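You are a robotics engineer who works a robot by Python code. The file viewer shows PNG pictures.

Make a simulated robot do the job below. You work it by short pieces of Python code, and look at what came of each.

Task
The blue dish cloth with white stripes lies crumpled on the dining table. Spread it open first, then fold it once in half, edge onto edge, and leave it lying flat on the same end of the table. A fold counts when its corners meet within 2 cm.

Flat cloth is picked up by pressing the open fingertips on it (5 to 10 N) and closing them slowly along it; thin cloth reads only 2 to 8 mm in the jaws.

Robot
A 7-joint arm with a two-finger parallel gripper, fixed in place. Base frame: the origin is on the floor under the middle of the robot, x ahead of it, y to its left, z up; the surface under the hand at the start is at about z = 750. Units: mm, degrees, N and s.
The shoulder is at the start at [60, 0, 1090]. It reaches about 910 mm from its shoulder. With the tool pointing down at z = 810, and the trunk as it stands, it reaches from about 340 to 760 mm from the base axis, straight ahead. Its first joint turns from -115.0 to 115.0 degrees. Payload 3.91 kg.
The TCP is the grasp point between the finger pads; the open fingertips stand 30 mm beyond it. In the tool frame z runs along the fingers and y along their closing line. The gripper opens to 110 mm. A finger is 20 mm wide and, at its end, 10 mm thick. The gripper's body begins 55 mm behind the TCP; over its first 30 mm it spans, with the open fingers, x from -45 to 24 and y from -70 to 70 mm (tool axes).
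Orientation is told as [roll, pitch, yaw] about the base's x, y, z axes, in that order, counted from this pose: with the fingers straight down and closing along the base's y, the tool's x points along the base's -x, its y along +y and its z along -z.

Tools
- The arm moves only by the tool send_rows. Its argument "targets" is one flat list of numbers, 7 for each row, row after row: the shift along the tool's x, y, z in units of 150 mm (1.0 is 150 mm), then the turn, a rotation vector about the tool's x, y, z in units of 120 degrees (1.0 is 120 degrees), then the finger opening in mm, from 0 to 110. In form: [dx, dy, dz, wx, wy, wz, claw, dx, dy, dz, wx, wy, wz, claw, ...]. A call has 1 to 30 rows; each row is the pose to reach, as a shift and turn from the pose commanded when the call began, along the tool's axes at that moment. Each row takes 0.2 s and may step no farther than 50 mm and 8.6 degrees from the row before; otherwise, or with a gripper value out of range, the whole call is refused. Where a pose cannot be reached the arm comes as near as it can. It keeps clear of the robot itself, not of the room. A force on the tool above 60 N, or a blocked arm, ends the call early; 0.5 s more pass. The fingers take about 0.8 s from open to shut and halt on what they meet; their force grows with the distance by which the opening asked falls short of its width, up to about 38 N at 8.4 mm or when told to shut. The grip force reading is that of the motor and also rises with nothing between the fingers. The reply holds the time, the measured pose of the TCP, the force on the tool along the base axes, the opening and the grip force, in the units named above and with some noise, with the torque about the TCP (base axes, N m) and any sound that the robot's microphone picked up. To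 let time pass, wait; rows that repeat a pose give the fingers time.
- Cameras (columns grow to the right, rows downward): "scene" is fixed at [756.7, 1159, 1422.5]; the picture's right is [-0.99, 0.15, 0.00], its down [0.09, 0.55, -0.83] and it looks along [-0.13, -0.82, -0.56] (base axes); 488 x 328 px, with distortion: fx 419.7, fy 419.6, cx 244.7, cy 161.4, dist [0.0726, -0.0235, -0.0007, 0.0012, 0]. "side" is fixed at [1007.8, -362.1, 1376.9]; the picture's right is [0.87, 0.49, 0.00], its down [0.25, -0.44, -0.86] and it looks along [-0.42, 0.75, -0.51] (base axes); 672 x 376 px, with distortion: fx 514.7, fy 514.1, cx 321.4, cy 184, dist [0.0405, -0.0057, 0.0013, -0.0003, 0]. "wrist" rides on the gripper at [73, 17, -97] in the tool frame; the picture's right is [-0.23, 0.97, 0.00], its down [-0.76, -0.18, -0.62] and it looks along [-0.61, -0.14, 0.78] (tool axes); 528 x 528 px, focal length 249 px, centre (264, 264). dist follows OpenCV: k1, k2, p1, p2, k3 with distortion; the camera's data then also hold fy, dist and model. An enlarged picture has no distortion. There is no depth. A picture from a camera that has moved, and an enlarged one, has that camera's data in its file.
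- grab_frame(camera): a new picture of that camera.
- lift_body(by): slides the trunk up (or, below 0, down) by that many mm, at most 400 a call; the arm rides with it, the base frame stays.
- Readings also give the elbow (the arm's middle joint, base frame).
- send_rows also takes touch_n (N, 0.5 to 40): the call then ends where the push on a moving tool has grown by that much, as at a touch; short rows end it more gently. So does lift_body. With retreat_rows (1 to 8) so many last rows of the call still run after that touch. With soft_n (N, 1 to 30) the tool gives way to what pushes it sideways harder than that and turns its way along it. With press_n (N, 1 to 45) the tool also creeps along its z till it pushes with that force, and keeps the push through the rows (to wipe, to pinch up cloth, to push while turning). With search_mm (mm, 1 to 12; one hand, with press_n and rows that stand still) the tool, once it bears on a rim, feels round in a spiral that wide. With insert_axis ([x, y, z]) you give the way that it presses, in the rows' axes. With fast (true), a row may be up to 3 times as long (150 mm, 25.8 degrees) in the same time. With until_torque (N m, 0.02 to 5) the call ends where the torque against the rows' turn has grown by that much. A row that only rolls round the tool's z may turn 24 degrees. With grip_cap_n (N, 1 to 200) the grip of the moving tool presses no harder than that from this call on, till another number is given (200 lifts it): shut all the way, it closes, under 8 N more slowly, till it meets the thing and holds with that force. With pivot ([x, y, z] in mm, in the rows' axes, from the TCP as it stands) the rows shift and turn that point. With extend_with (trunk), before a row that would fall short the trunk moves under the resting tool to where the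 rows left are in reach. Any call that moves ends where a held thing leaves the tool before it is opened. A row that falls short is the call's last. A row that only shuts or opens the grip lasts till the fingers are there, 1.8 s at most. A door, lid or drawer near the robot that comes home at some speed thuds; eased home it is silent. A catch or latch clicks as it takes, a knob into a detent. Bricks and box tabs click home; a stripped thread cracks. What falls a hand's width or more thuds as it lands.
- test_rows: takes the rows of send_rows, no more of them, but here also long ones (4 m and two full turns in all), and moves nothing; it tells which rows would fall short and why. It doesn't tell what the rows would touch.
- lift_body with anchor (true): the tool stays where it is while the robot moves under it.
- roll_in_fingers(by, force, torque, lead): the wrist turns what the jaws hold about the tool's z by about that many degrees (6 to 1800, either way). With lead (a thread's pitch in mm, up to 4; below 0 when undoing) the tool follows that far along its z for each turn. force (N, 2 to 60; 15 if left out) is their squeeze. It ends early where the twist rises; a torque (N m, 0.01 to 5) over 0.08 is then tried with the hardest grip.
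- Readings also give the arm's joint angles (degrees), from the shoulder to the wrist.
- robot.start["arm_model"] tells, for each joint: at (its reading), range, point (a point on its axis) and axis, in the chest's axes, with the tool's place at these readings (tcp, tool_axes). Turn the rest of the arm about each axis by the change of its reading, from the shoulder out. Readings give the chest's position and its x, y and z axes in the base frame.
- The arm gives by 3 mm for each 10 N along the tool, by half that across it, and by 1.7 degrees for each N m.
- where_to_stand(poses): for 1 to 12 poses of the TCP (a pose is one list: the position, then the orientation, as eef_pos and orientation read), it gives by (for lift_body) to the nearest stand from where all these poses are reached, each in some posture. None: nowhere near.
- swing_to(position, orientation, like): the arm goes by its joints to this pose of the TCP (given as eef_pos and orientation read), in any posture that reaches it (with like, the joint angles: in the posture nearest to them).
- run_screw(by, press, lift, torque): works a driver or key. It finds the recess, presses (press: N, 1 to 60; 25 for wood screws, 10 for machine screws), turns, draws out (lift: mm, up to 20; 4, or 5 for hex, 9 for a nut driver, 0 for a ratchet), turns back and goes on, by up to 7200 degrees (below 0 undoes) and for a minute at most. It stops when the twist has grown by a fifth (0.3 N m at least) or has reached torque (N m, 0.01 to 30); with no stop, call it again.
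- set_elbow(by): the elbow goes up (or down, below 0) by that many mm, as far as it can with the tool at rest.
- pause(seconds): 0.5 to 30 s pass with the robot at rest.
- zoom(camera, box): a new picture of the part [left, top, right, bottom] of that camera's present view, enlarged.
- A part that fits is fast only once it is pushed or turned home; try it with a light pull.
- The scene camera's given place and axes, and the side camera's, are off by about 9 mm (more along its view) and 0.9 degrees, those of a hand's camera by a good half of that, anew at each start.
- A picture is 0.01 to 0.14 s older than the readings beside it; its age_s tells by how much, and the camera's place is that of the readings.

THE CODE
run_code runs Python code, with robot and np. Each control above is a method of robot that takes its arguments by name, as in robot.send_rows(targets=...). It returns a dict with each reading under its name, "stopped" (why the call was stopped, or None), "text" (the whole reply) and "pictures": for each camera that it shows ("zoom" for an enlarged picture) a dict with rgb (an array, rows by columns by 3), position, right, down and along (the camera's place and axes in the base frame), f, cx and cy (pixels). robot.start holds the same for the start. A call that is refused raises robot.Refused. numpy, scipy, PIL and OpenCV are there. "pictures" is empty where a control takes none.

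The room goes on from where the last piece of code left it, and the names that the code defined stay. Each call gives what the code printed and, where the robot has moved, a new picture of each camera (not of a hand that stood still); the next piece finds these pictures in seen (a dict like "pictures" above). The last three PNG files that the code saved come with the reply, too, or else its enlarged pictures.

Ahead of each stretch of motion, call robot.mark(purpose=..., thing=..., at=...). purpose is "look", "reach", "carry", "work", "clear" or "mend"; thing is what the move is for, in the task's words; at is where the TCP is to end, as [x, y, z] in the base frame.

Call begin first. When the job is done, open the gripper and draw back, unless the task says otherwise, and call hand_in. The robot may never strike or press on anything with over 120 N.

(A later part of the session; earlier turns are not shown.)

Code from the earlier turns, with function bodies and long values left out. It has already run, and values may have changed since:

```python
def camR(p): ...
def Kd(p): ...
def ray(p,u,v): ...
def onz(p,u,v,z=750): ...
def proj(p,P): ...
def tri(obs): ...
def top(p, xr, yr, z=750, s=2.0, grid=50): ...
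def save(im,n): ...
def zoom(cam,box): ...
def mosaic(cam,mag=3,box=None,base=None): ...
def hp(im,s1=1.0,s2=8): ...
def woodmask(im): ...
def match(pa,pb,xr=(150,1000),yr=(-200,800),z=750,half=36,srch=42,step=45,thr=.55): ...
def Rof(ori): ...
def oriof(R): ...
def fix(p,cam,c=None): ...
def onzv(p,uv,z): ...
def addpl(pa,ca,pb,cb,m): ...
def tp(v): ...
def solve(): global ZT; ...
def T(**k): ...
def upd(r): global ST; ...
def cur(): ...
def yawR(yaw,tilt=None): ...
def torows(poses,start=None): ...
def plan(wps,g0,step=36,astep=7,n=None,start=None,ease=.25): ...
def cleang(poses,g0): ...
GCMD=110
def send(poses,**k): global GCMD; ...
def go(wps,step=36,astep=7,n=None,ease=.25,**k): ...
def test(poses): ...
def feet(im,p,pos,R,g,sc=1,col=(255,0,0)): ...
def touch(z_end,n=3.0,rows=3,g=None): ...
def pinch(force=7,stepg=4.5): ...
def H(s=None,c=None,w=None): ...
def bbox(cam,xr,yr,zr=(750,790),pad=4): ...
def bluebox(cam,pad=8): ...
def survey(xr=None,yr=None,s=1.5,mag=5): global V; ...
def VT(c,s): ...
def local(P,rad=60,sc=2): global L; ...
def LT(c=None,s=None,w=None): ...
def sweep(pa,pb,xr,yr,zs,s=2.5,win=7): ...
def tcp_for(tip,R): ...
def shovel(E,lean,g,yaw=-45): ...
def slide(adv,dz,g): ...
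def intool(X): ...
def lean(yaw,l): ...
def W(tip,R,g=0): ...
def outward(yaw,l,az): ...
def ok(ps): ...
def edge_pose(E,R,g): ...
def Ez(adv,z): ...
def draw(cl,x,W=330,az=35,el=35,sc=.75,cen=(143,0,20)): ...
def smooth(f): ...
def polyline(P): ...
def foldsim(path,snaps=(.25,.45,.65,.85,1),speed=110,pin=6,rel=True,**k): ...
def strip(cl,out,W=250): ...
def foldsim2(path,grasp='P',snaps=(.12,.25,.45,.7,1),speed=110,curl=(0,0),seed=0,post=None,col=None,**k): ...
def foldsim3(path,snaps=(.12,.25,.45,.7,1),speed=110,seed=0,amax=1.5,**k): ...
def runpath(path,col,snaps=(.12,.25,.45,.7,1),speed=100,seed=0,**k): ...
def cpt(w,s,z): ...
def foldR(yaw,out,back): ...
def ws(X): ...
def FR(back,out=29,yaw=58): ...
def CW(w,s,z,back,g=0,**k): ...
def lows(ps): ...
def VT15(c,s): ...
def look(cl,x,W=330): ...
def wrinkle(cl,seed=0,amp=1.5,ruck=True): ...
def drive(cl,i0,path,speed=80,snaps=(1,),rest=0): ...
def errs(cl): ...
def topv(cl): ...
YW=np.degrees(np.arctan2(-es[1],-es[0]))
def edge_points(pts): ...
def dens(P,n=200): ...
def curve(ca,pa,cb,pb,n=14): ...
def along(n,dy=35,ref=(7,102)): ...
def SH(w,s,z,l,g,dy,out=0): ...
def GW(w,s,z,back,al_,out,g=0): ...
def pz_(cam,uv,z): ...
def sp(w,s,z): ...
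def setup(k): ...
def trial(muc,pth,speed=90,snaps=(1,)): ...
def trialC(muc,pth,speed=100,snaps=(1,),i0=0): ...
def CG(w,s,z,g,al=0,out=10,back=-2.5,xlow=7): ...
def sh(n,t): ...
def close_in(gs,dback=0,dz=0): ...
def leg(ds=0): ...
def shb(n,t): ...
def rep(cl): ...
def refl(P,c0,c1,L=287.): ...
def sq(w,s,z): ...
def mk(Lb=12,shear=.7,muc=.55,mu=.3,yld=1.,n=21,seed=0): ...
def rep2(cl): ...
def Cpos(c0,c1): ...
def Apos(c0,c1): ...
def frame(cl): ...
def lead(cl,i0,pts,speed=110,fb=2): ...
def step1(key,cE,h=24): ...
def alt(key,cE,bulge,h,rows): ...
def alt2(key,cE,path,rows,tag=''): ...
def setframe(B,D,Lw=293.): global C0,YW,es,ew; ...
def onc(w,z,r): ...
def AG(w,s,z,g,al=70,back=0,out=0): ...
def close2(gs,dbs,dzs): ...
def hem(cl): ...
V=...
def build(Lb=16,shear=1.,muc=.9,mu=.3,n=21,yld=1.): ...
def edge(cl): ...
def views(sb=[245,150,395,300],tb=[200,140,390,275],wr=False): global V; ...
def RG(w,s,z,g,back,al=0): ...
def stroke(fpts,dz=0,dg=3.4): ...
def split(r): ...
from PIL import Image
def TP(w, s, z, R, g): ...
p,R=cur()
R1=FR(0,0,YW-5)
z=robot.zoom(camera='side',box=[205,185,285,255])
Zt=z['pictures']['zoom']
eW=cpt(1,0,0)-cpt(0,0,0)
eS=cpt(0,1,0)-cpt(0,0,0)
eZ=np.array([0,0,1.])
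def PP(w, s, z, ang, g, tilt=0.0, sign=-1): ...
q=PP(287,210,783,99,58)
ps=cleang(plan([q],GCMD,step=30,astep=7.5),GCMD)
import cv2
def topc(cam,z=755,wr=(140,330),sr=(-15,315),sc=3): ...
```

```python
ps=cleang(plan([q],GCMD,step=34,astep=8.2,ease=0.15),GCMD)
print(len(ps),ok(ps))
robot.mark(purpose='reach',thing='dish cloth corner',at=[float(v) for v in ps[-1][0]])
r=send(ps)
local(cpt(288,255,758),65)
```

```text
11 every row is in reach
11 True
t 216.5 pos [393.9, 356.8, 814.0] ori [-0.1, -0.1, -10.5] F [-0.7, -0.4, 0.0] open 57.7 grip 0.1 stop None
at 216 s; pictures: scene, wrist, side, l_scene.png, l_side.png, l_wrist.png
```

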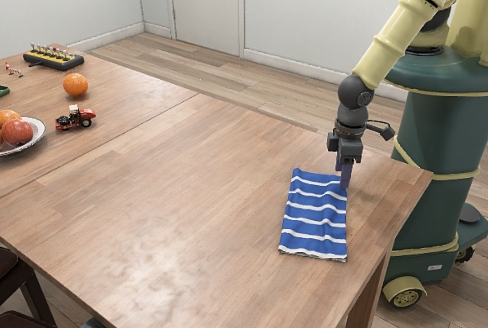

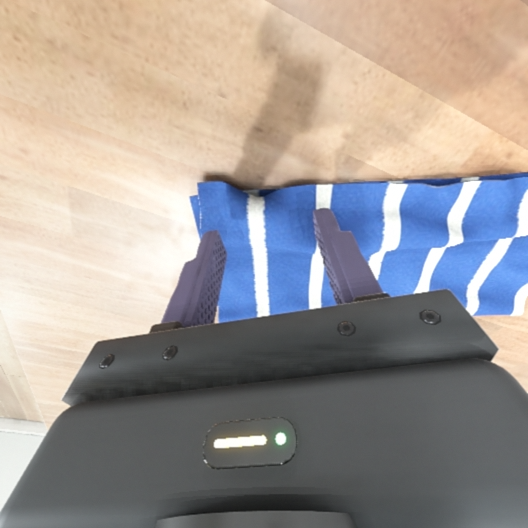

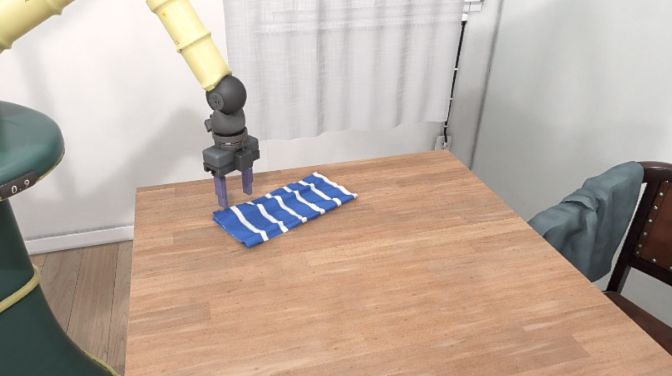

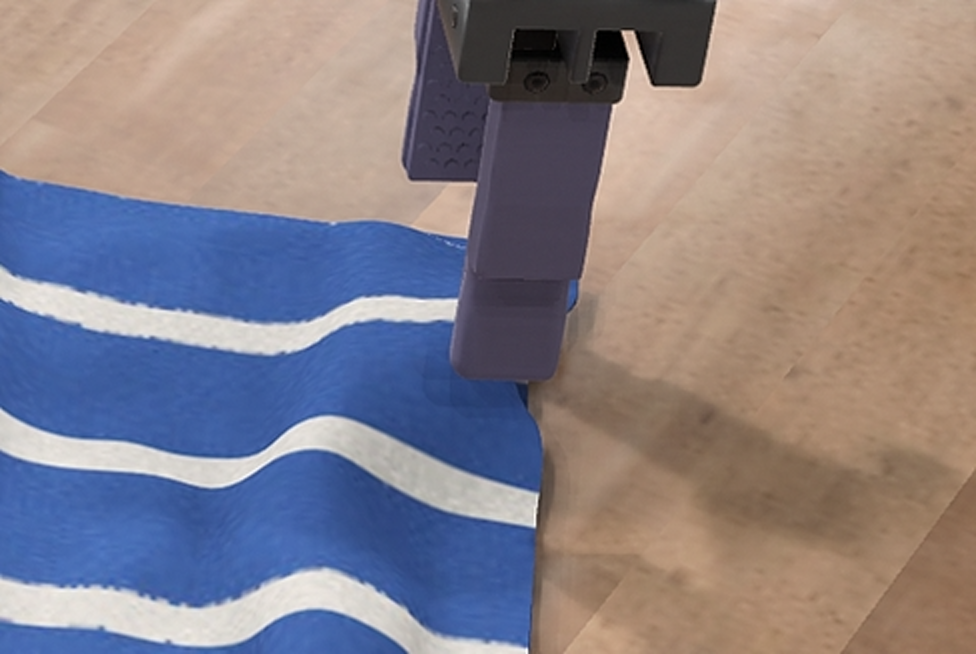

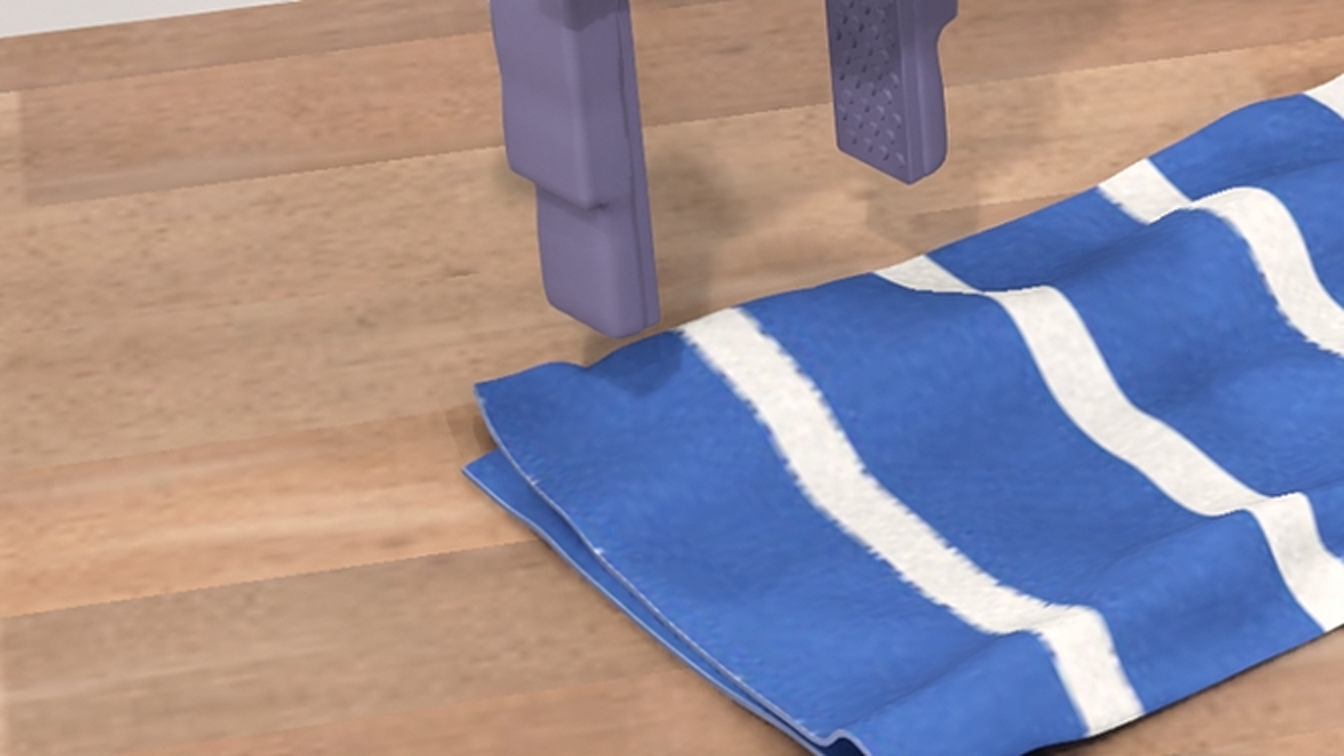

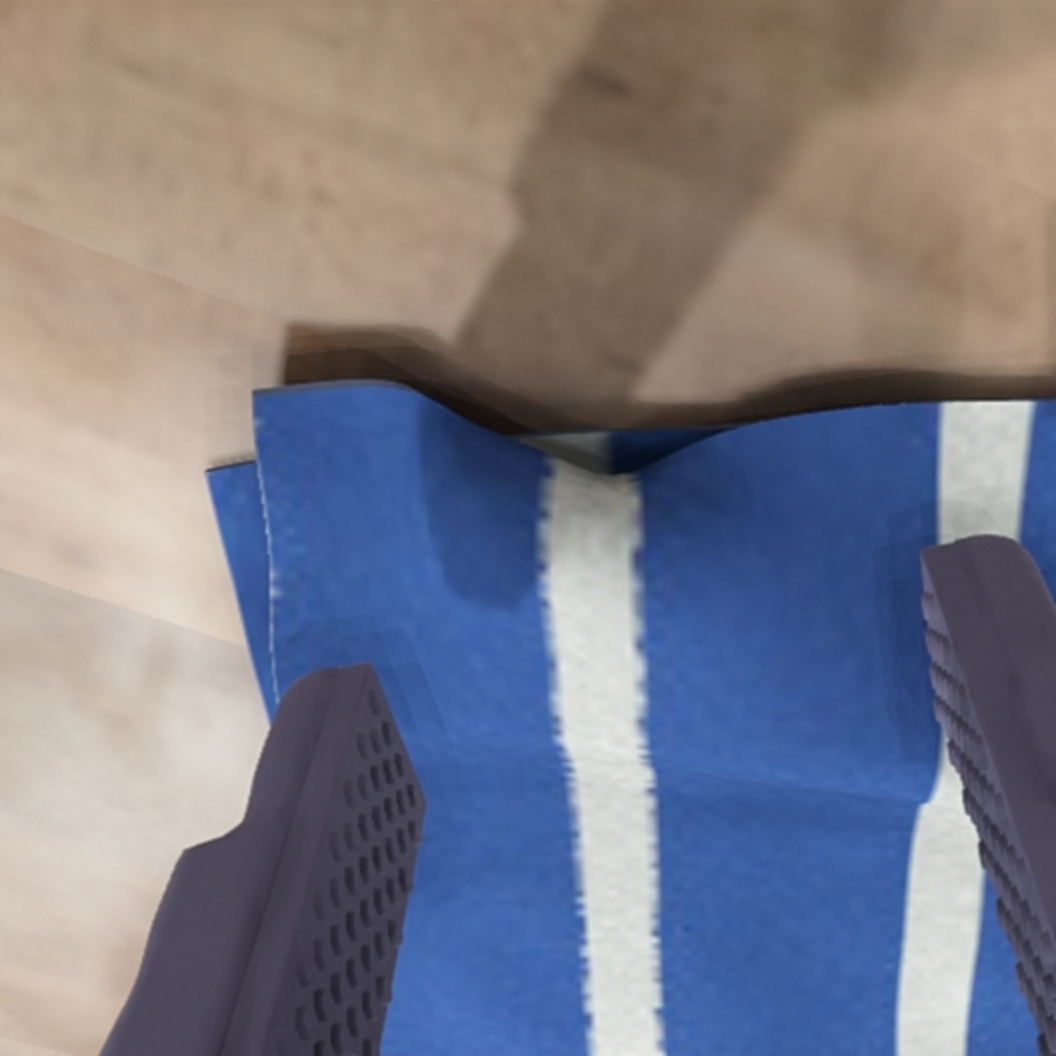

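```python
shb('A',LT(s=(476,384),w=(253,391)))
shb('B',LT(s=(463,468),w=(206,470)))
shb('st1a',LT(s=(678,328),w=(549,457)))
shb('st1b',LT(s=(736,306),w=(638,472)))
shb('st2a',LT(s=(873,273),w=(940,403)))
shb('st2b',LT(s=(925,254),w=(1034,402)))
shb('mark',LT(s=(600,551),w=(276,593)))
print('low st1',ws(onz(L['wrist'],610,432,751)))
print('B',ws(onz(L['wrist'],206,470,751)))
```

```text
A [354.1 323.  758.8] [307.  283.6 758.8] [0.0, 0.0]
B [361.7 309.4 751.5] [295.3 293.9 751.5] [0.1, 0.1]
st1a [374.8 351.8 760.8] [297.1 249.6 760.8] [1.7, 1.7]
st1b [380.4 360.9 762. ] [294.9 239.2 762. ] [2.2, 2.2]
st2a [388.3 393.7 754. ] [298.3 205.6 754. ] [0.1, 0.1]
st2b [392.6 403.8 753.9] [297.7 194.6 753.9] [0.2, 0.2]
mark [386.3 307.6 742.9] [271.5 287.4 742.9] [4.9, 4.9]
low st1 [296.4 244.4 751. ]
B [295.  293.9 751. ]
at 216 s; pictures: none, as the robot has not moved
```

```python
ps=[PP(290,209.5,775,99,GCMD),PP(291.5,209,766,99,GCMD)]+[PP(292,209,zz,99,GCMD) for zz in (759,756,754,752.5,751,749.8)]
print(ok(ps))
robot.mark(purpose='work',thing='dish cloth',at=[float(v) for v in ps[-3][0]])
r=send(ps,touch_n=3.5); split(r)
p,R=cur(); print(ws(p+R[:,2]*30))
local(cpt(288,255,758),65)
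```

```text
8 every row is in reach
True
t 219.2 pos [386.9, 358.7, 782.8] ori [0.0, -0.1, -10.4] F [0.2, -0.9, 2.3] open 57.7 grip 0.1 stop stopped in row 8: the force on the tool changed by as much as was asked; the commanded pose now lies on the row's line, as far along as the tool got
F [ 0.2 -0.9  2.3] front 1.0 rear 1.3 along -0.8
[287.9 239.  752.8]
at 219 s; pictures: scene, wrist, side, l_scene.png, l_side.png, l_wrist.png
```

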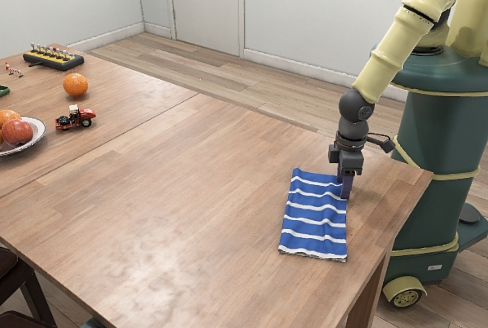

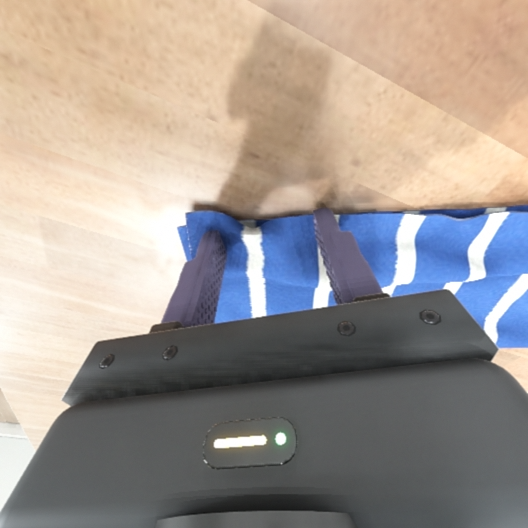

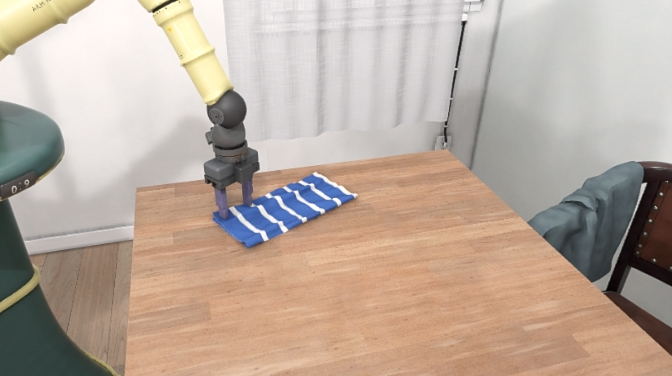

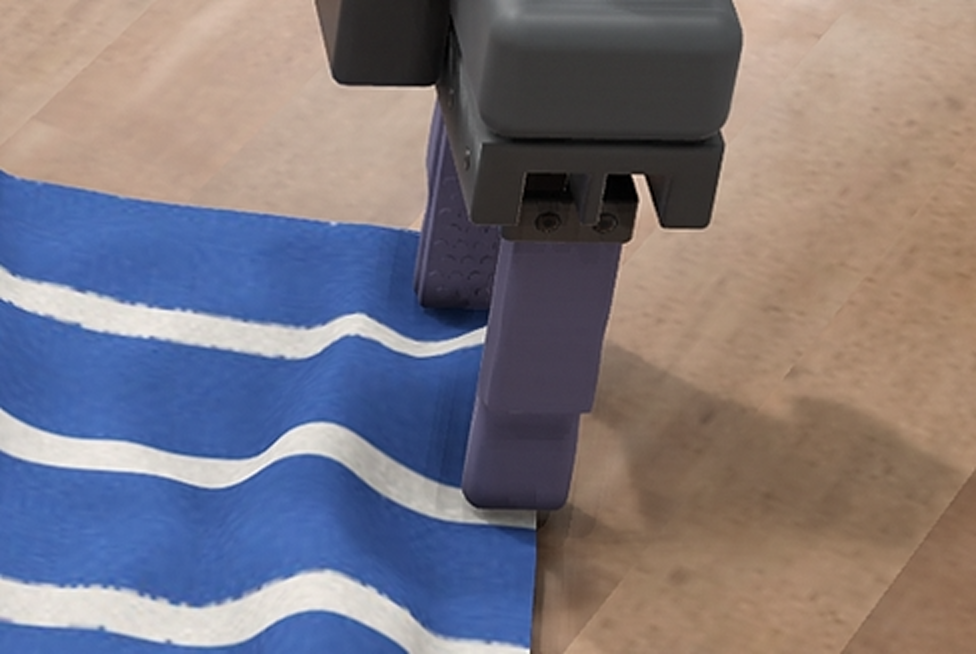

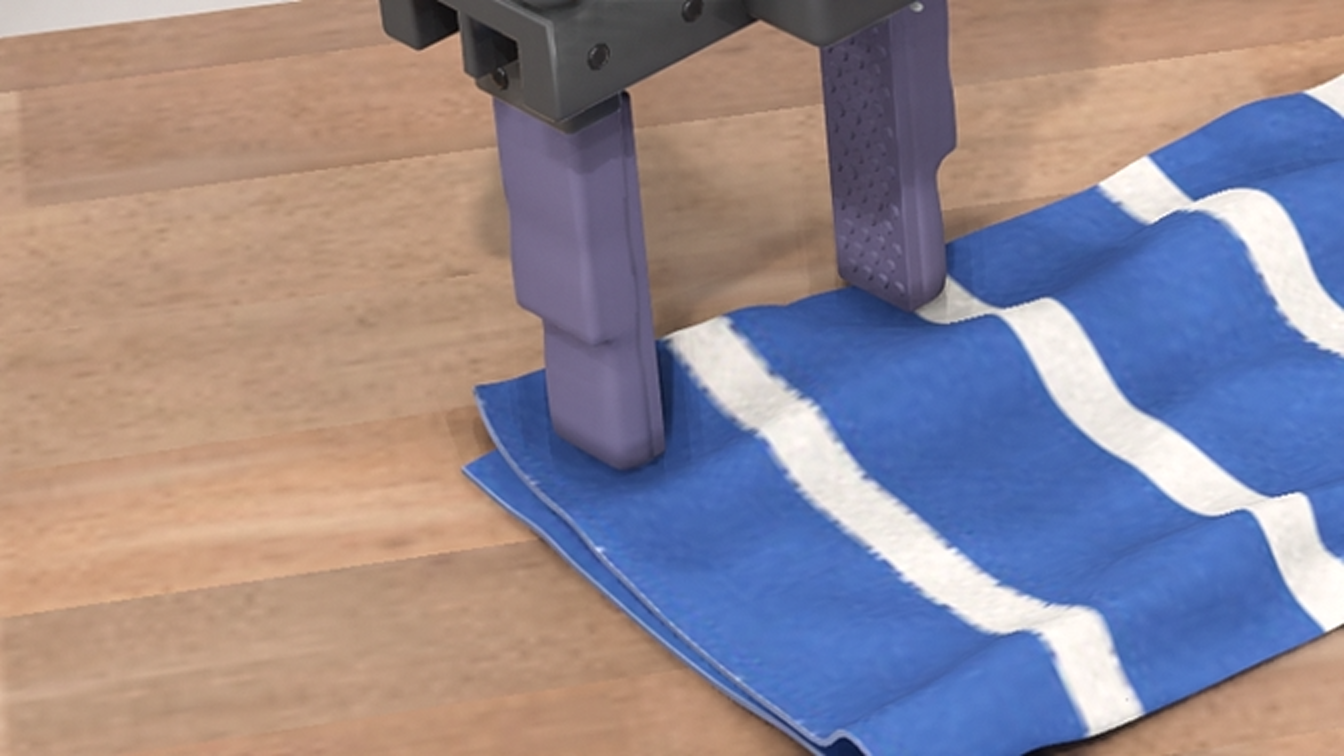

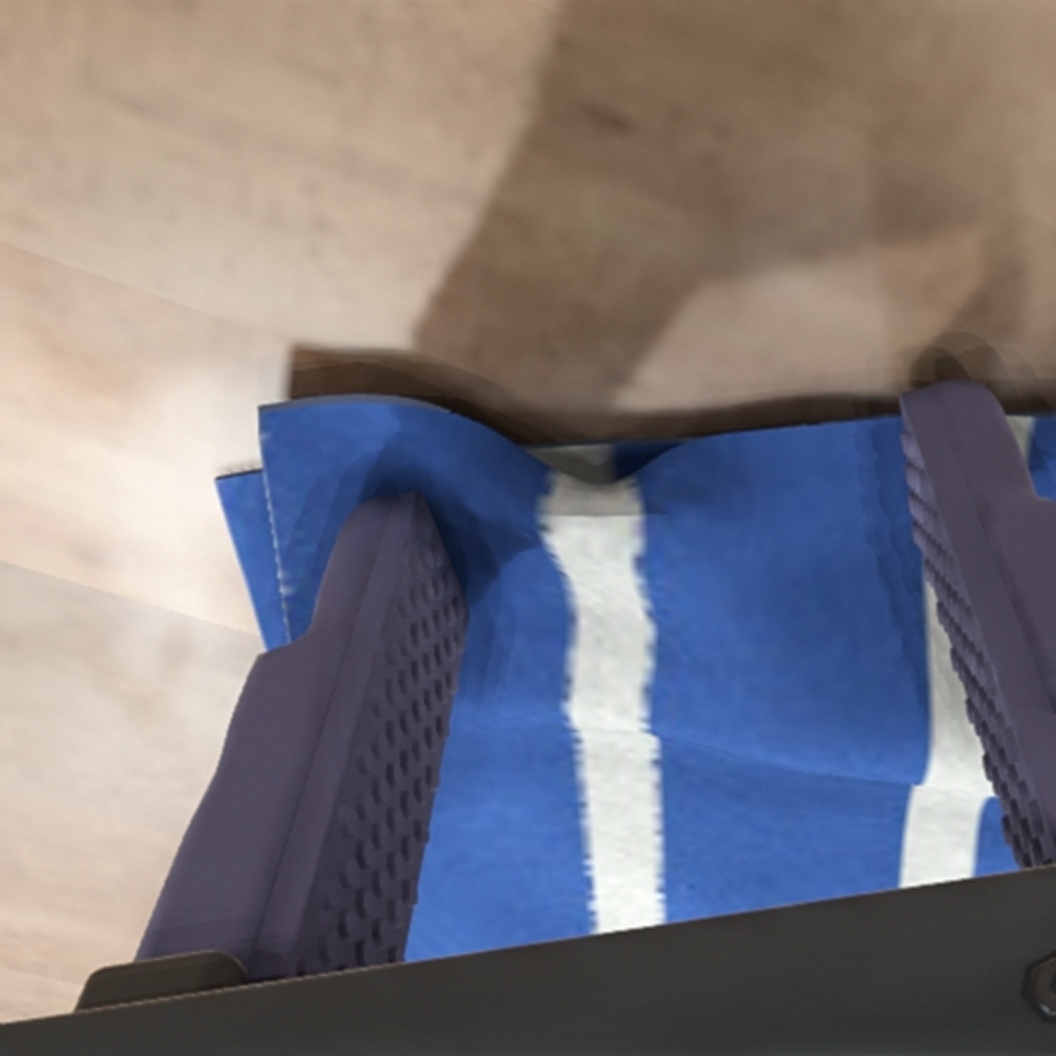

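```python
from scipy.spatial.transform import Rotation as Rot
def openpin(dgs,tilt=0.,dz=0.,sign=-1):
    # moving finger is sign*y; pin stays; tilt>0 lowers the moving finger
    p,R=cur(); g0=GCMD
    d=sign*R[:,1]; piv=p+R[:,2]*30-d*g0/2
    ax=np.cross(eZ,d); ax/=np.linalg.norm(ax)
    R2=Rot.from_rotvec(ax*np.radians(tilt)).as_matrix()@R
    d2=sign*R2[:,1]
    f=lambda g:piv+eZ*dz+d2*g/2-R2[:,2]*30
    out=[(f(g0),R2,g0+dgs[0])]
    for dg in dgs: out.append((f(g0+dg),R2,g0+dg))
    return out
ps=openpin([3.4,6.8,10.2],tilt=-0.35,dz=-0.7)
for a in ps: print(np.round(ws(a[0]+a[1][:,2]*30+a[1][:,1]*a[2]/2),1),np.round(ws(a[0]+a[1][:,2]*30-a[1][:,1]*a[2]/2),1),a[2])
print(ok(ps))
robot.mark(purpose='work',thing='dish cloth',at=[float(v) for v in ps[-1][0]])
r=send(ps); split(r)
local(cpt(288,255,758),65)
```

```text
[292.8 208.7 752.1] [283.1 269.3 752.5] 61.4
[292.5 210.4 752.1] [282.8 271.  752.5] 61.4
[292.5 210.4 752.1] [282.3 274.4 752.5] 64.8
[292.5 210.4 752.1] [281.7 277.7 752.5] 68.2
4 every row is in reach
True
t 220.4 pos [386.5, 356.0, 781.6] ori [-0.1, -0.2, -10.5] F [0.4, 1.9, 3.6] open 68.2 grip 0.2 stop None
F [0.4 1.9 3.6] front 1.6 rear 2.0 along 1.9
at 220 s; pictures: scene, wrist, side, l_scene.png, l_side.png, l_wrist.png
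```

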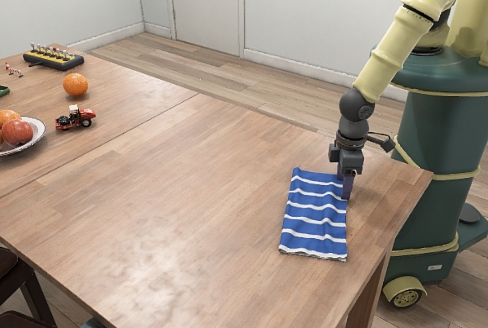

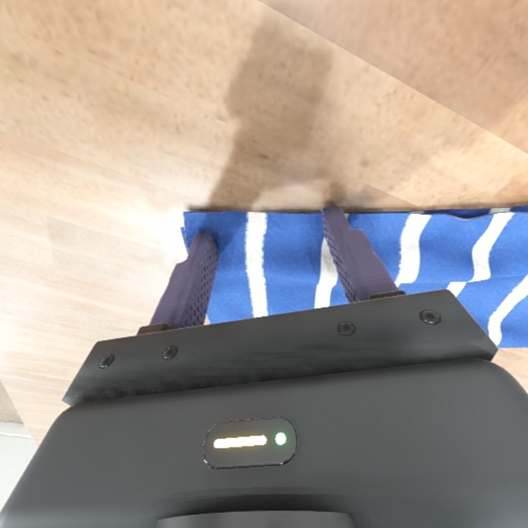

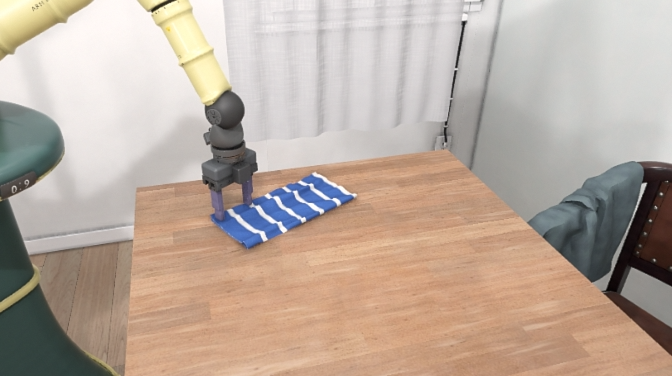

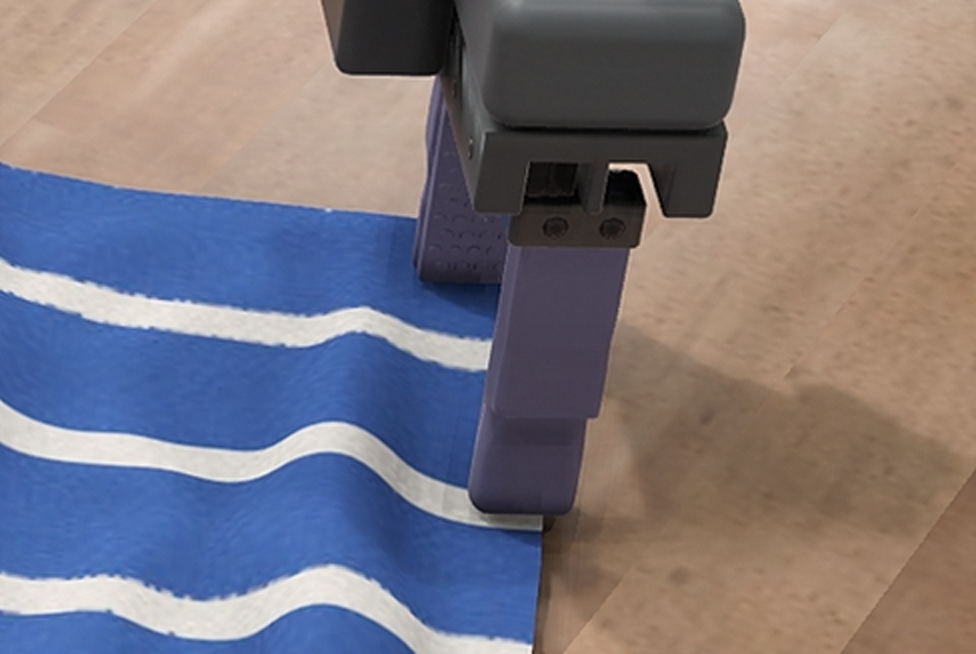

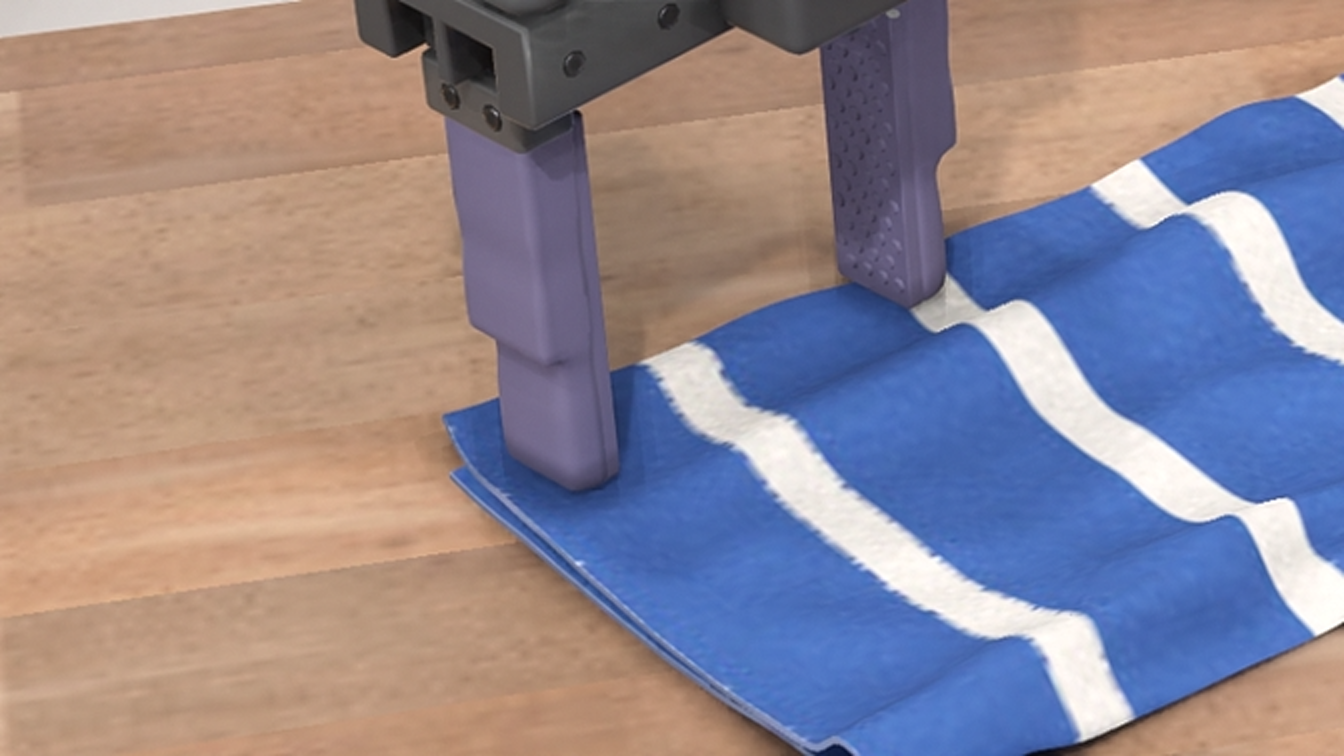

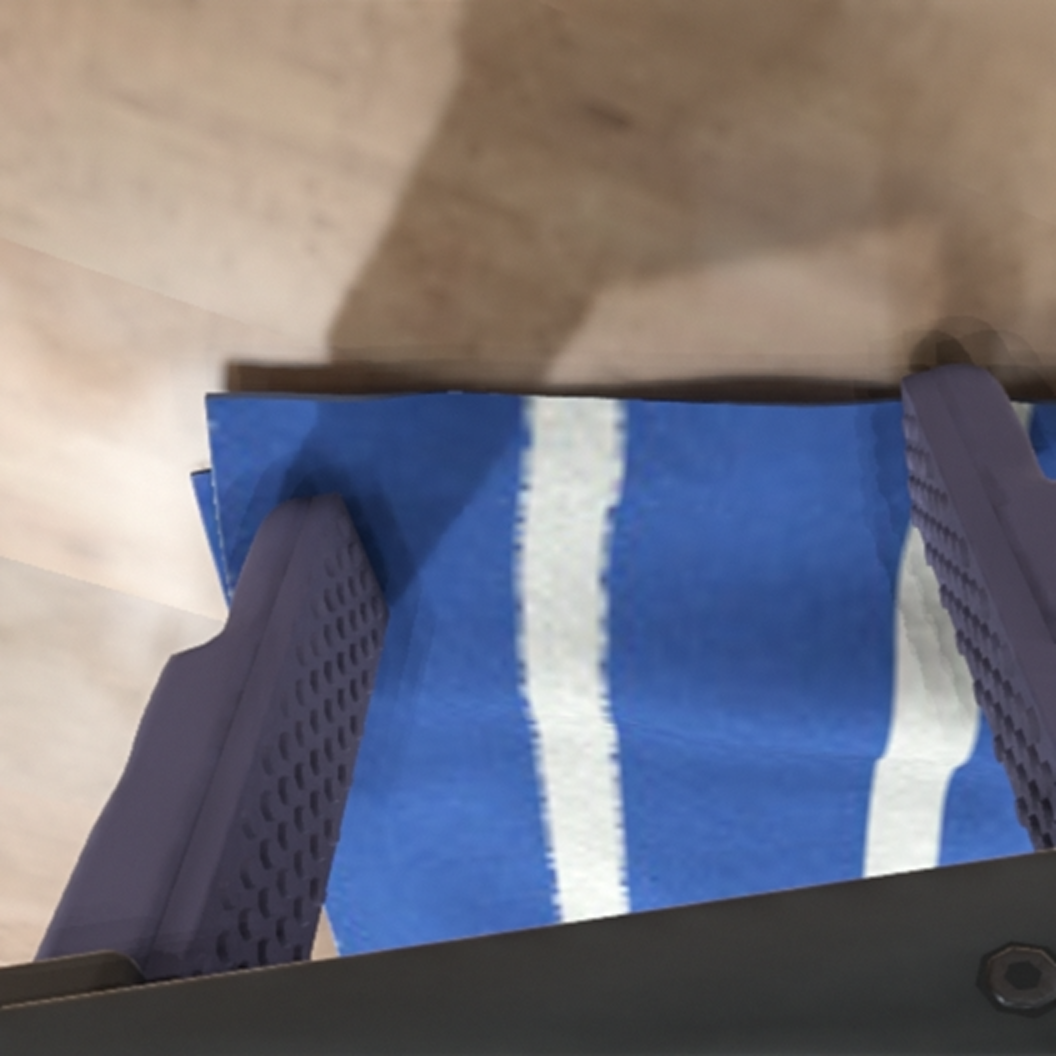

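```python
A_=LT(s=(442,416),w=(206,395)); B_=LT(s=(451,475),w=(190,472))
shb('A',A_); shb('B',B_); print(ws(A_[0])-ws(B_[0]), np.linalg.norm(A_[0]-B_[0]))
```

```text
A [351.7 316.4 755. ] [307.  290.7 755. ] [0.2, 0.2]
B [361.1 306.7 751.4] [294.9 296.7 751.4] [0.1, 0.1]
[12.1 -6.   3.6] 13.96269504961207
at 220 s; pictures: none, as the robot has not moved
```

```python
p,R=cur()
ps=[(p+eZ*8,R,GCMD),(p+eZ*24,R,GCMD),(p+eZ*40,R,GCMD)]
print(ok(ps))
robot.mark(purpose='clear',thing='dish cloth',at=[float(v) for v in ps[-1][0]])
r=send(ps)
local(cpt(288,255,758),65)
```

```text
3 every row is in reach
True
t 222.2 pos [385.6, 357.3, 821.0] ori [-0.2, -0.2, -10.4] F [0.0, 0.2, 0.1] open 68.4 grip 0.1 stop None
at 222 s; pictures: scene, wrist, side, l_scene.png, l_side.png, l_wrist.png
```

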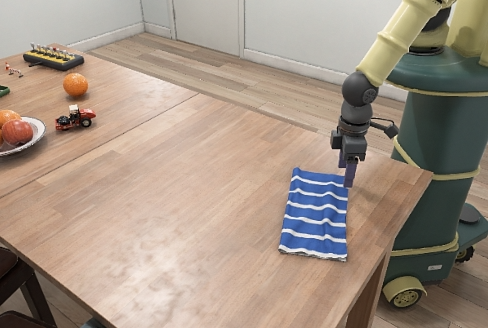

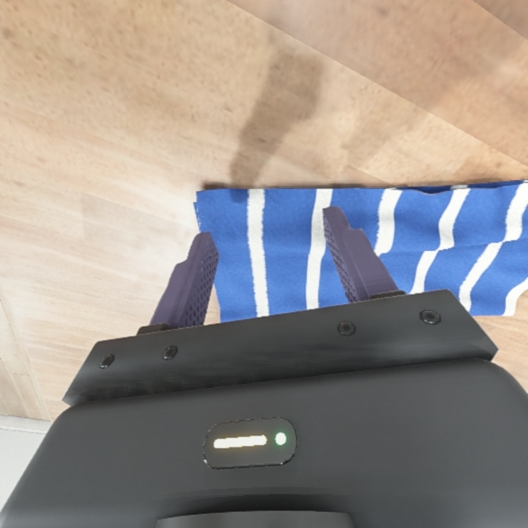

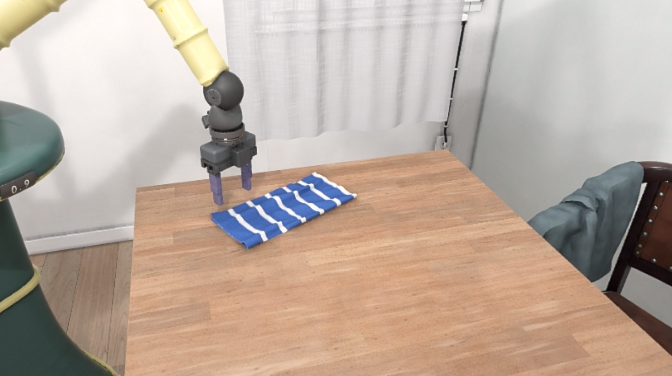

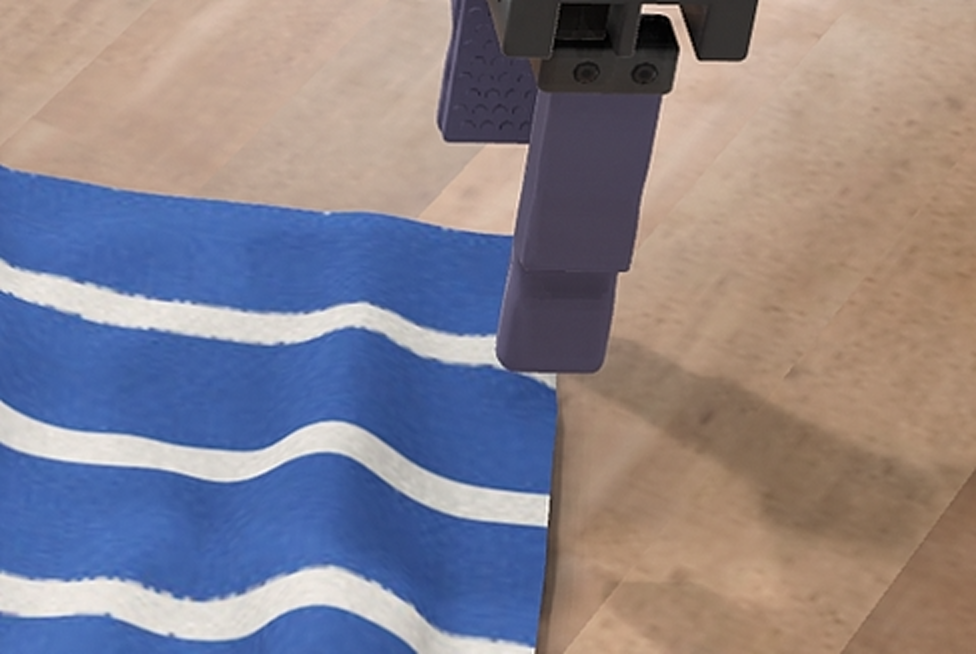

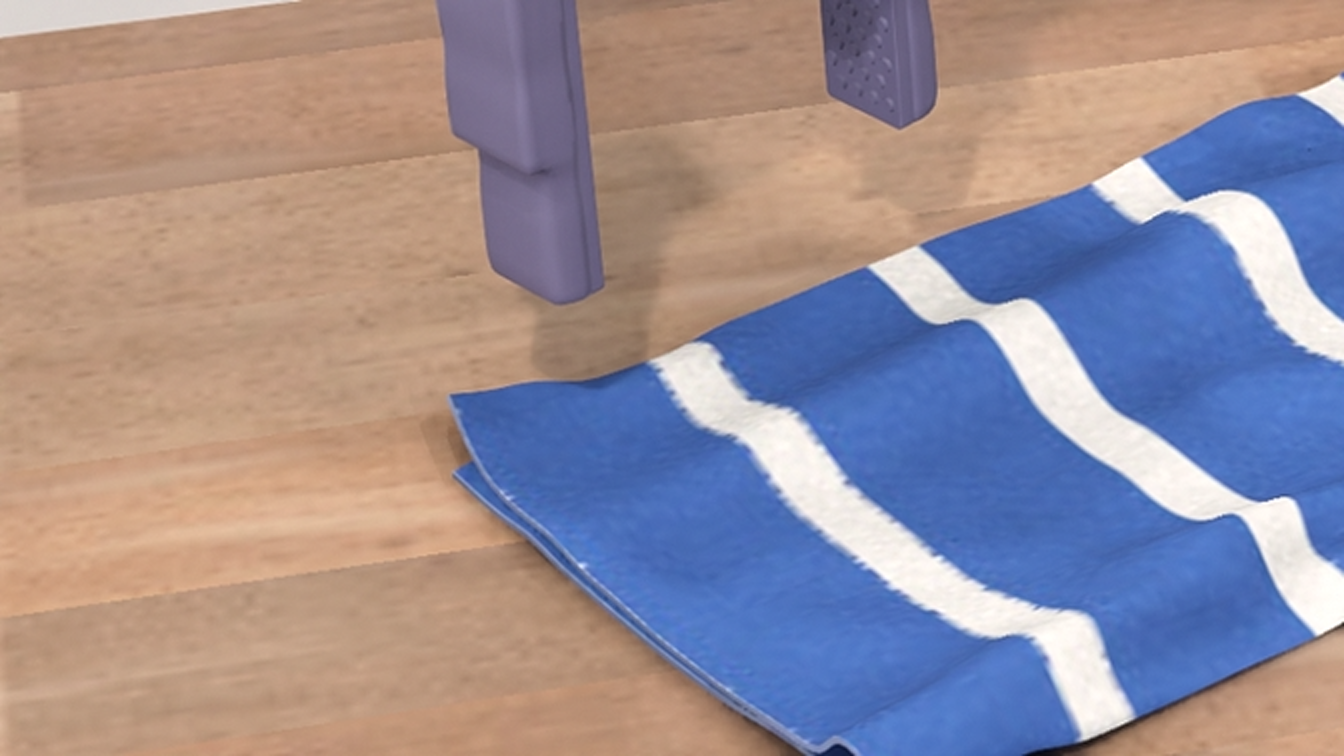

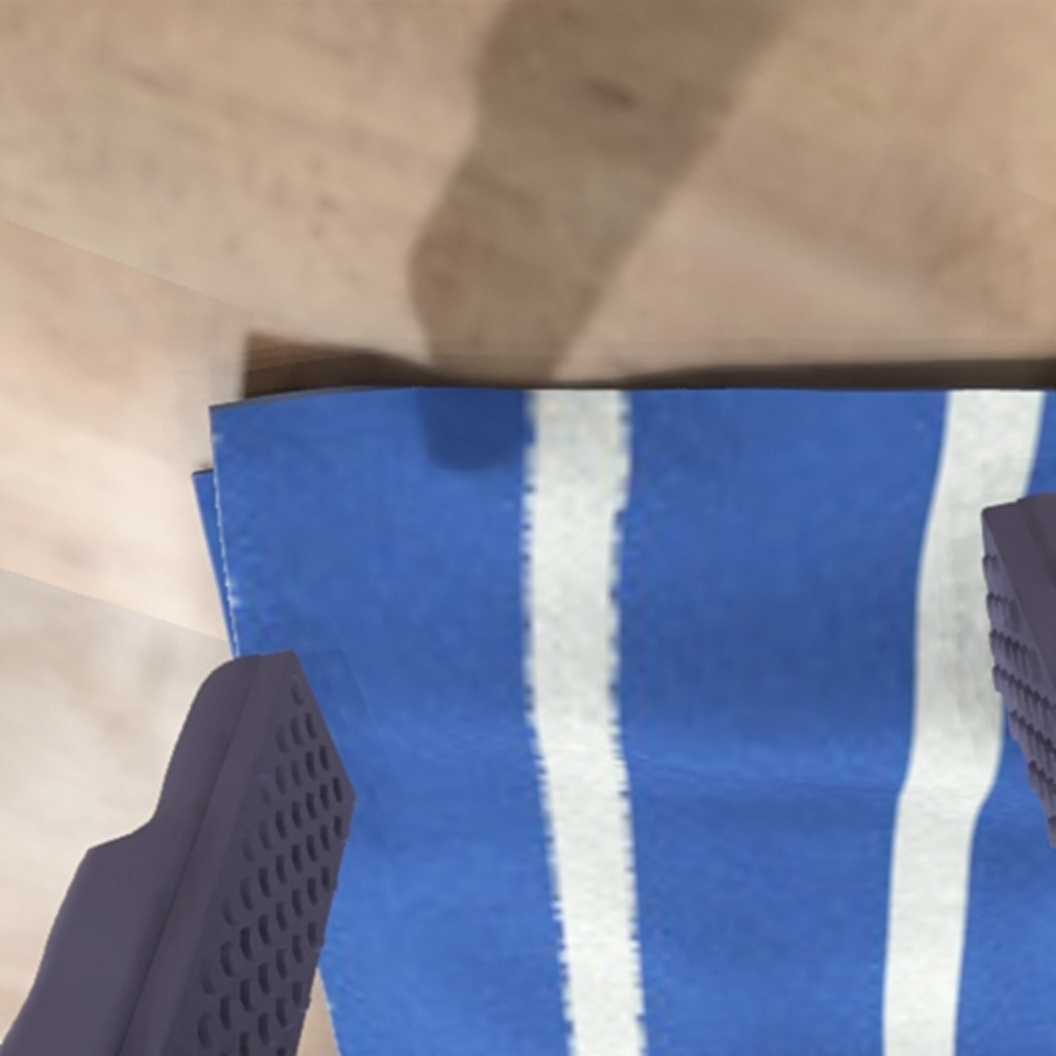

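```python
A_=LT(s=(450,395),w=(210,407)); B_=LT(s=(454,474),w=(193,473))
shb('A',A_); shb('B',B_); print(ws(A_[0])-ws(B_[0]), np.linalg.norm(A_[0]-B_[0]))
views([235,140,385,285],[200,160,390,295])
Image.fromarray(np.hstack([topc(V['scene'],754),topc(V['side'],754)])).save('t.png')
```

```text
A [353.2 317.3 759.5] [305.9 289.3 759.5] [0.1, 0.1]
B [361.6 307.3 751.5] [294.7 296.  751.5] [0.2, 0.2]
[11.2 -6.6  8.1] 15.3488794813297
at 222 s; pictures: v_scene.png, v_side.png, t.png
```

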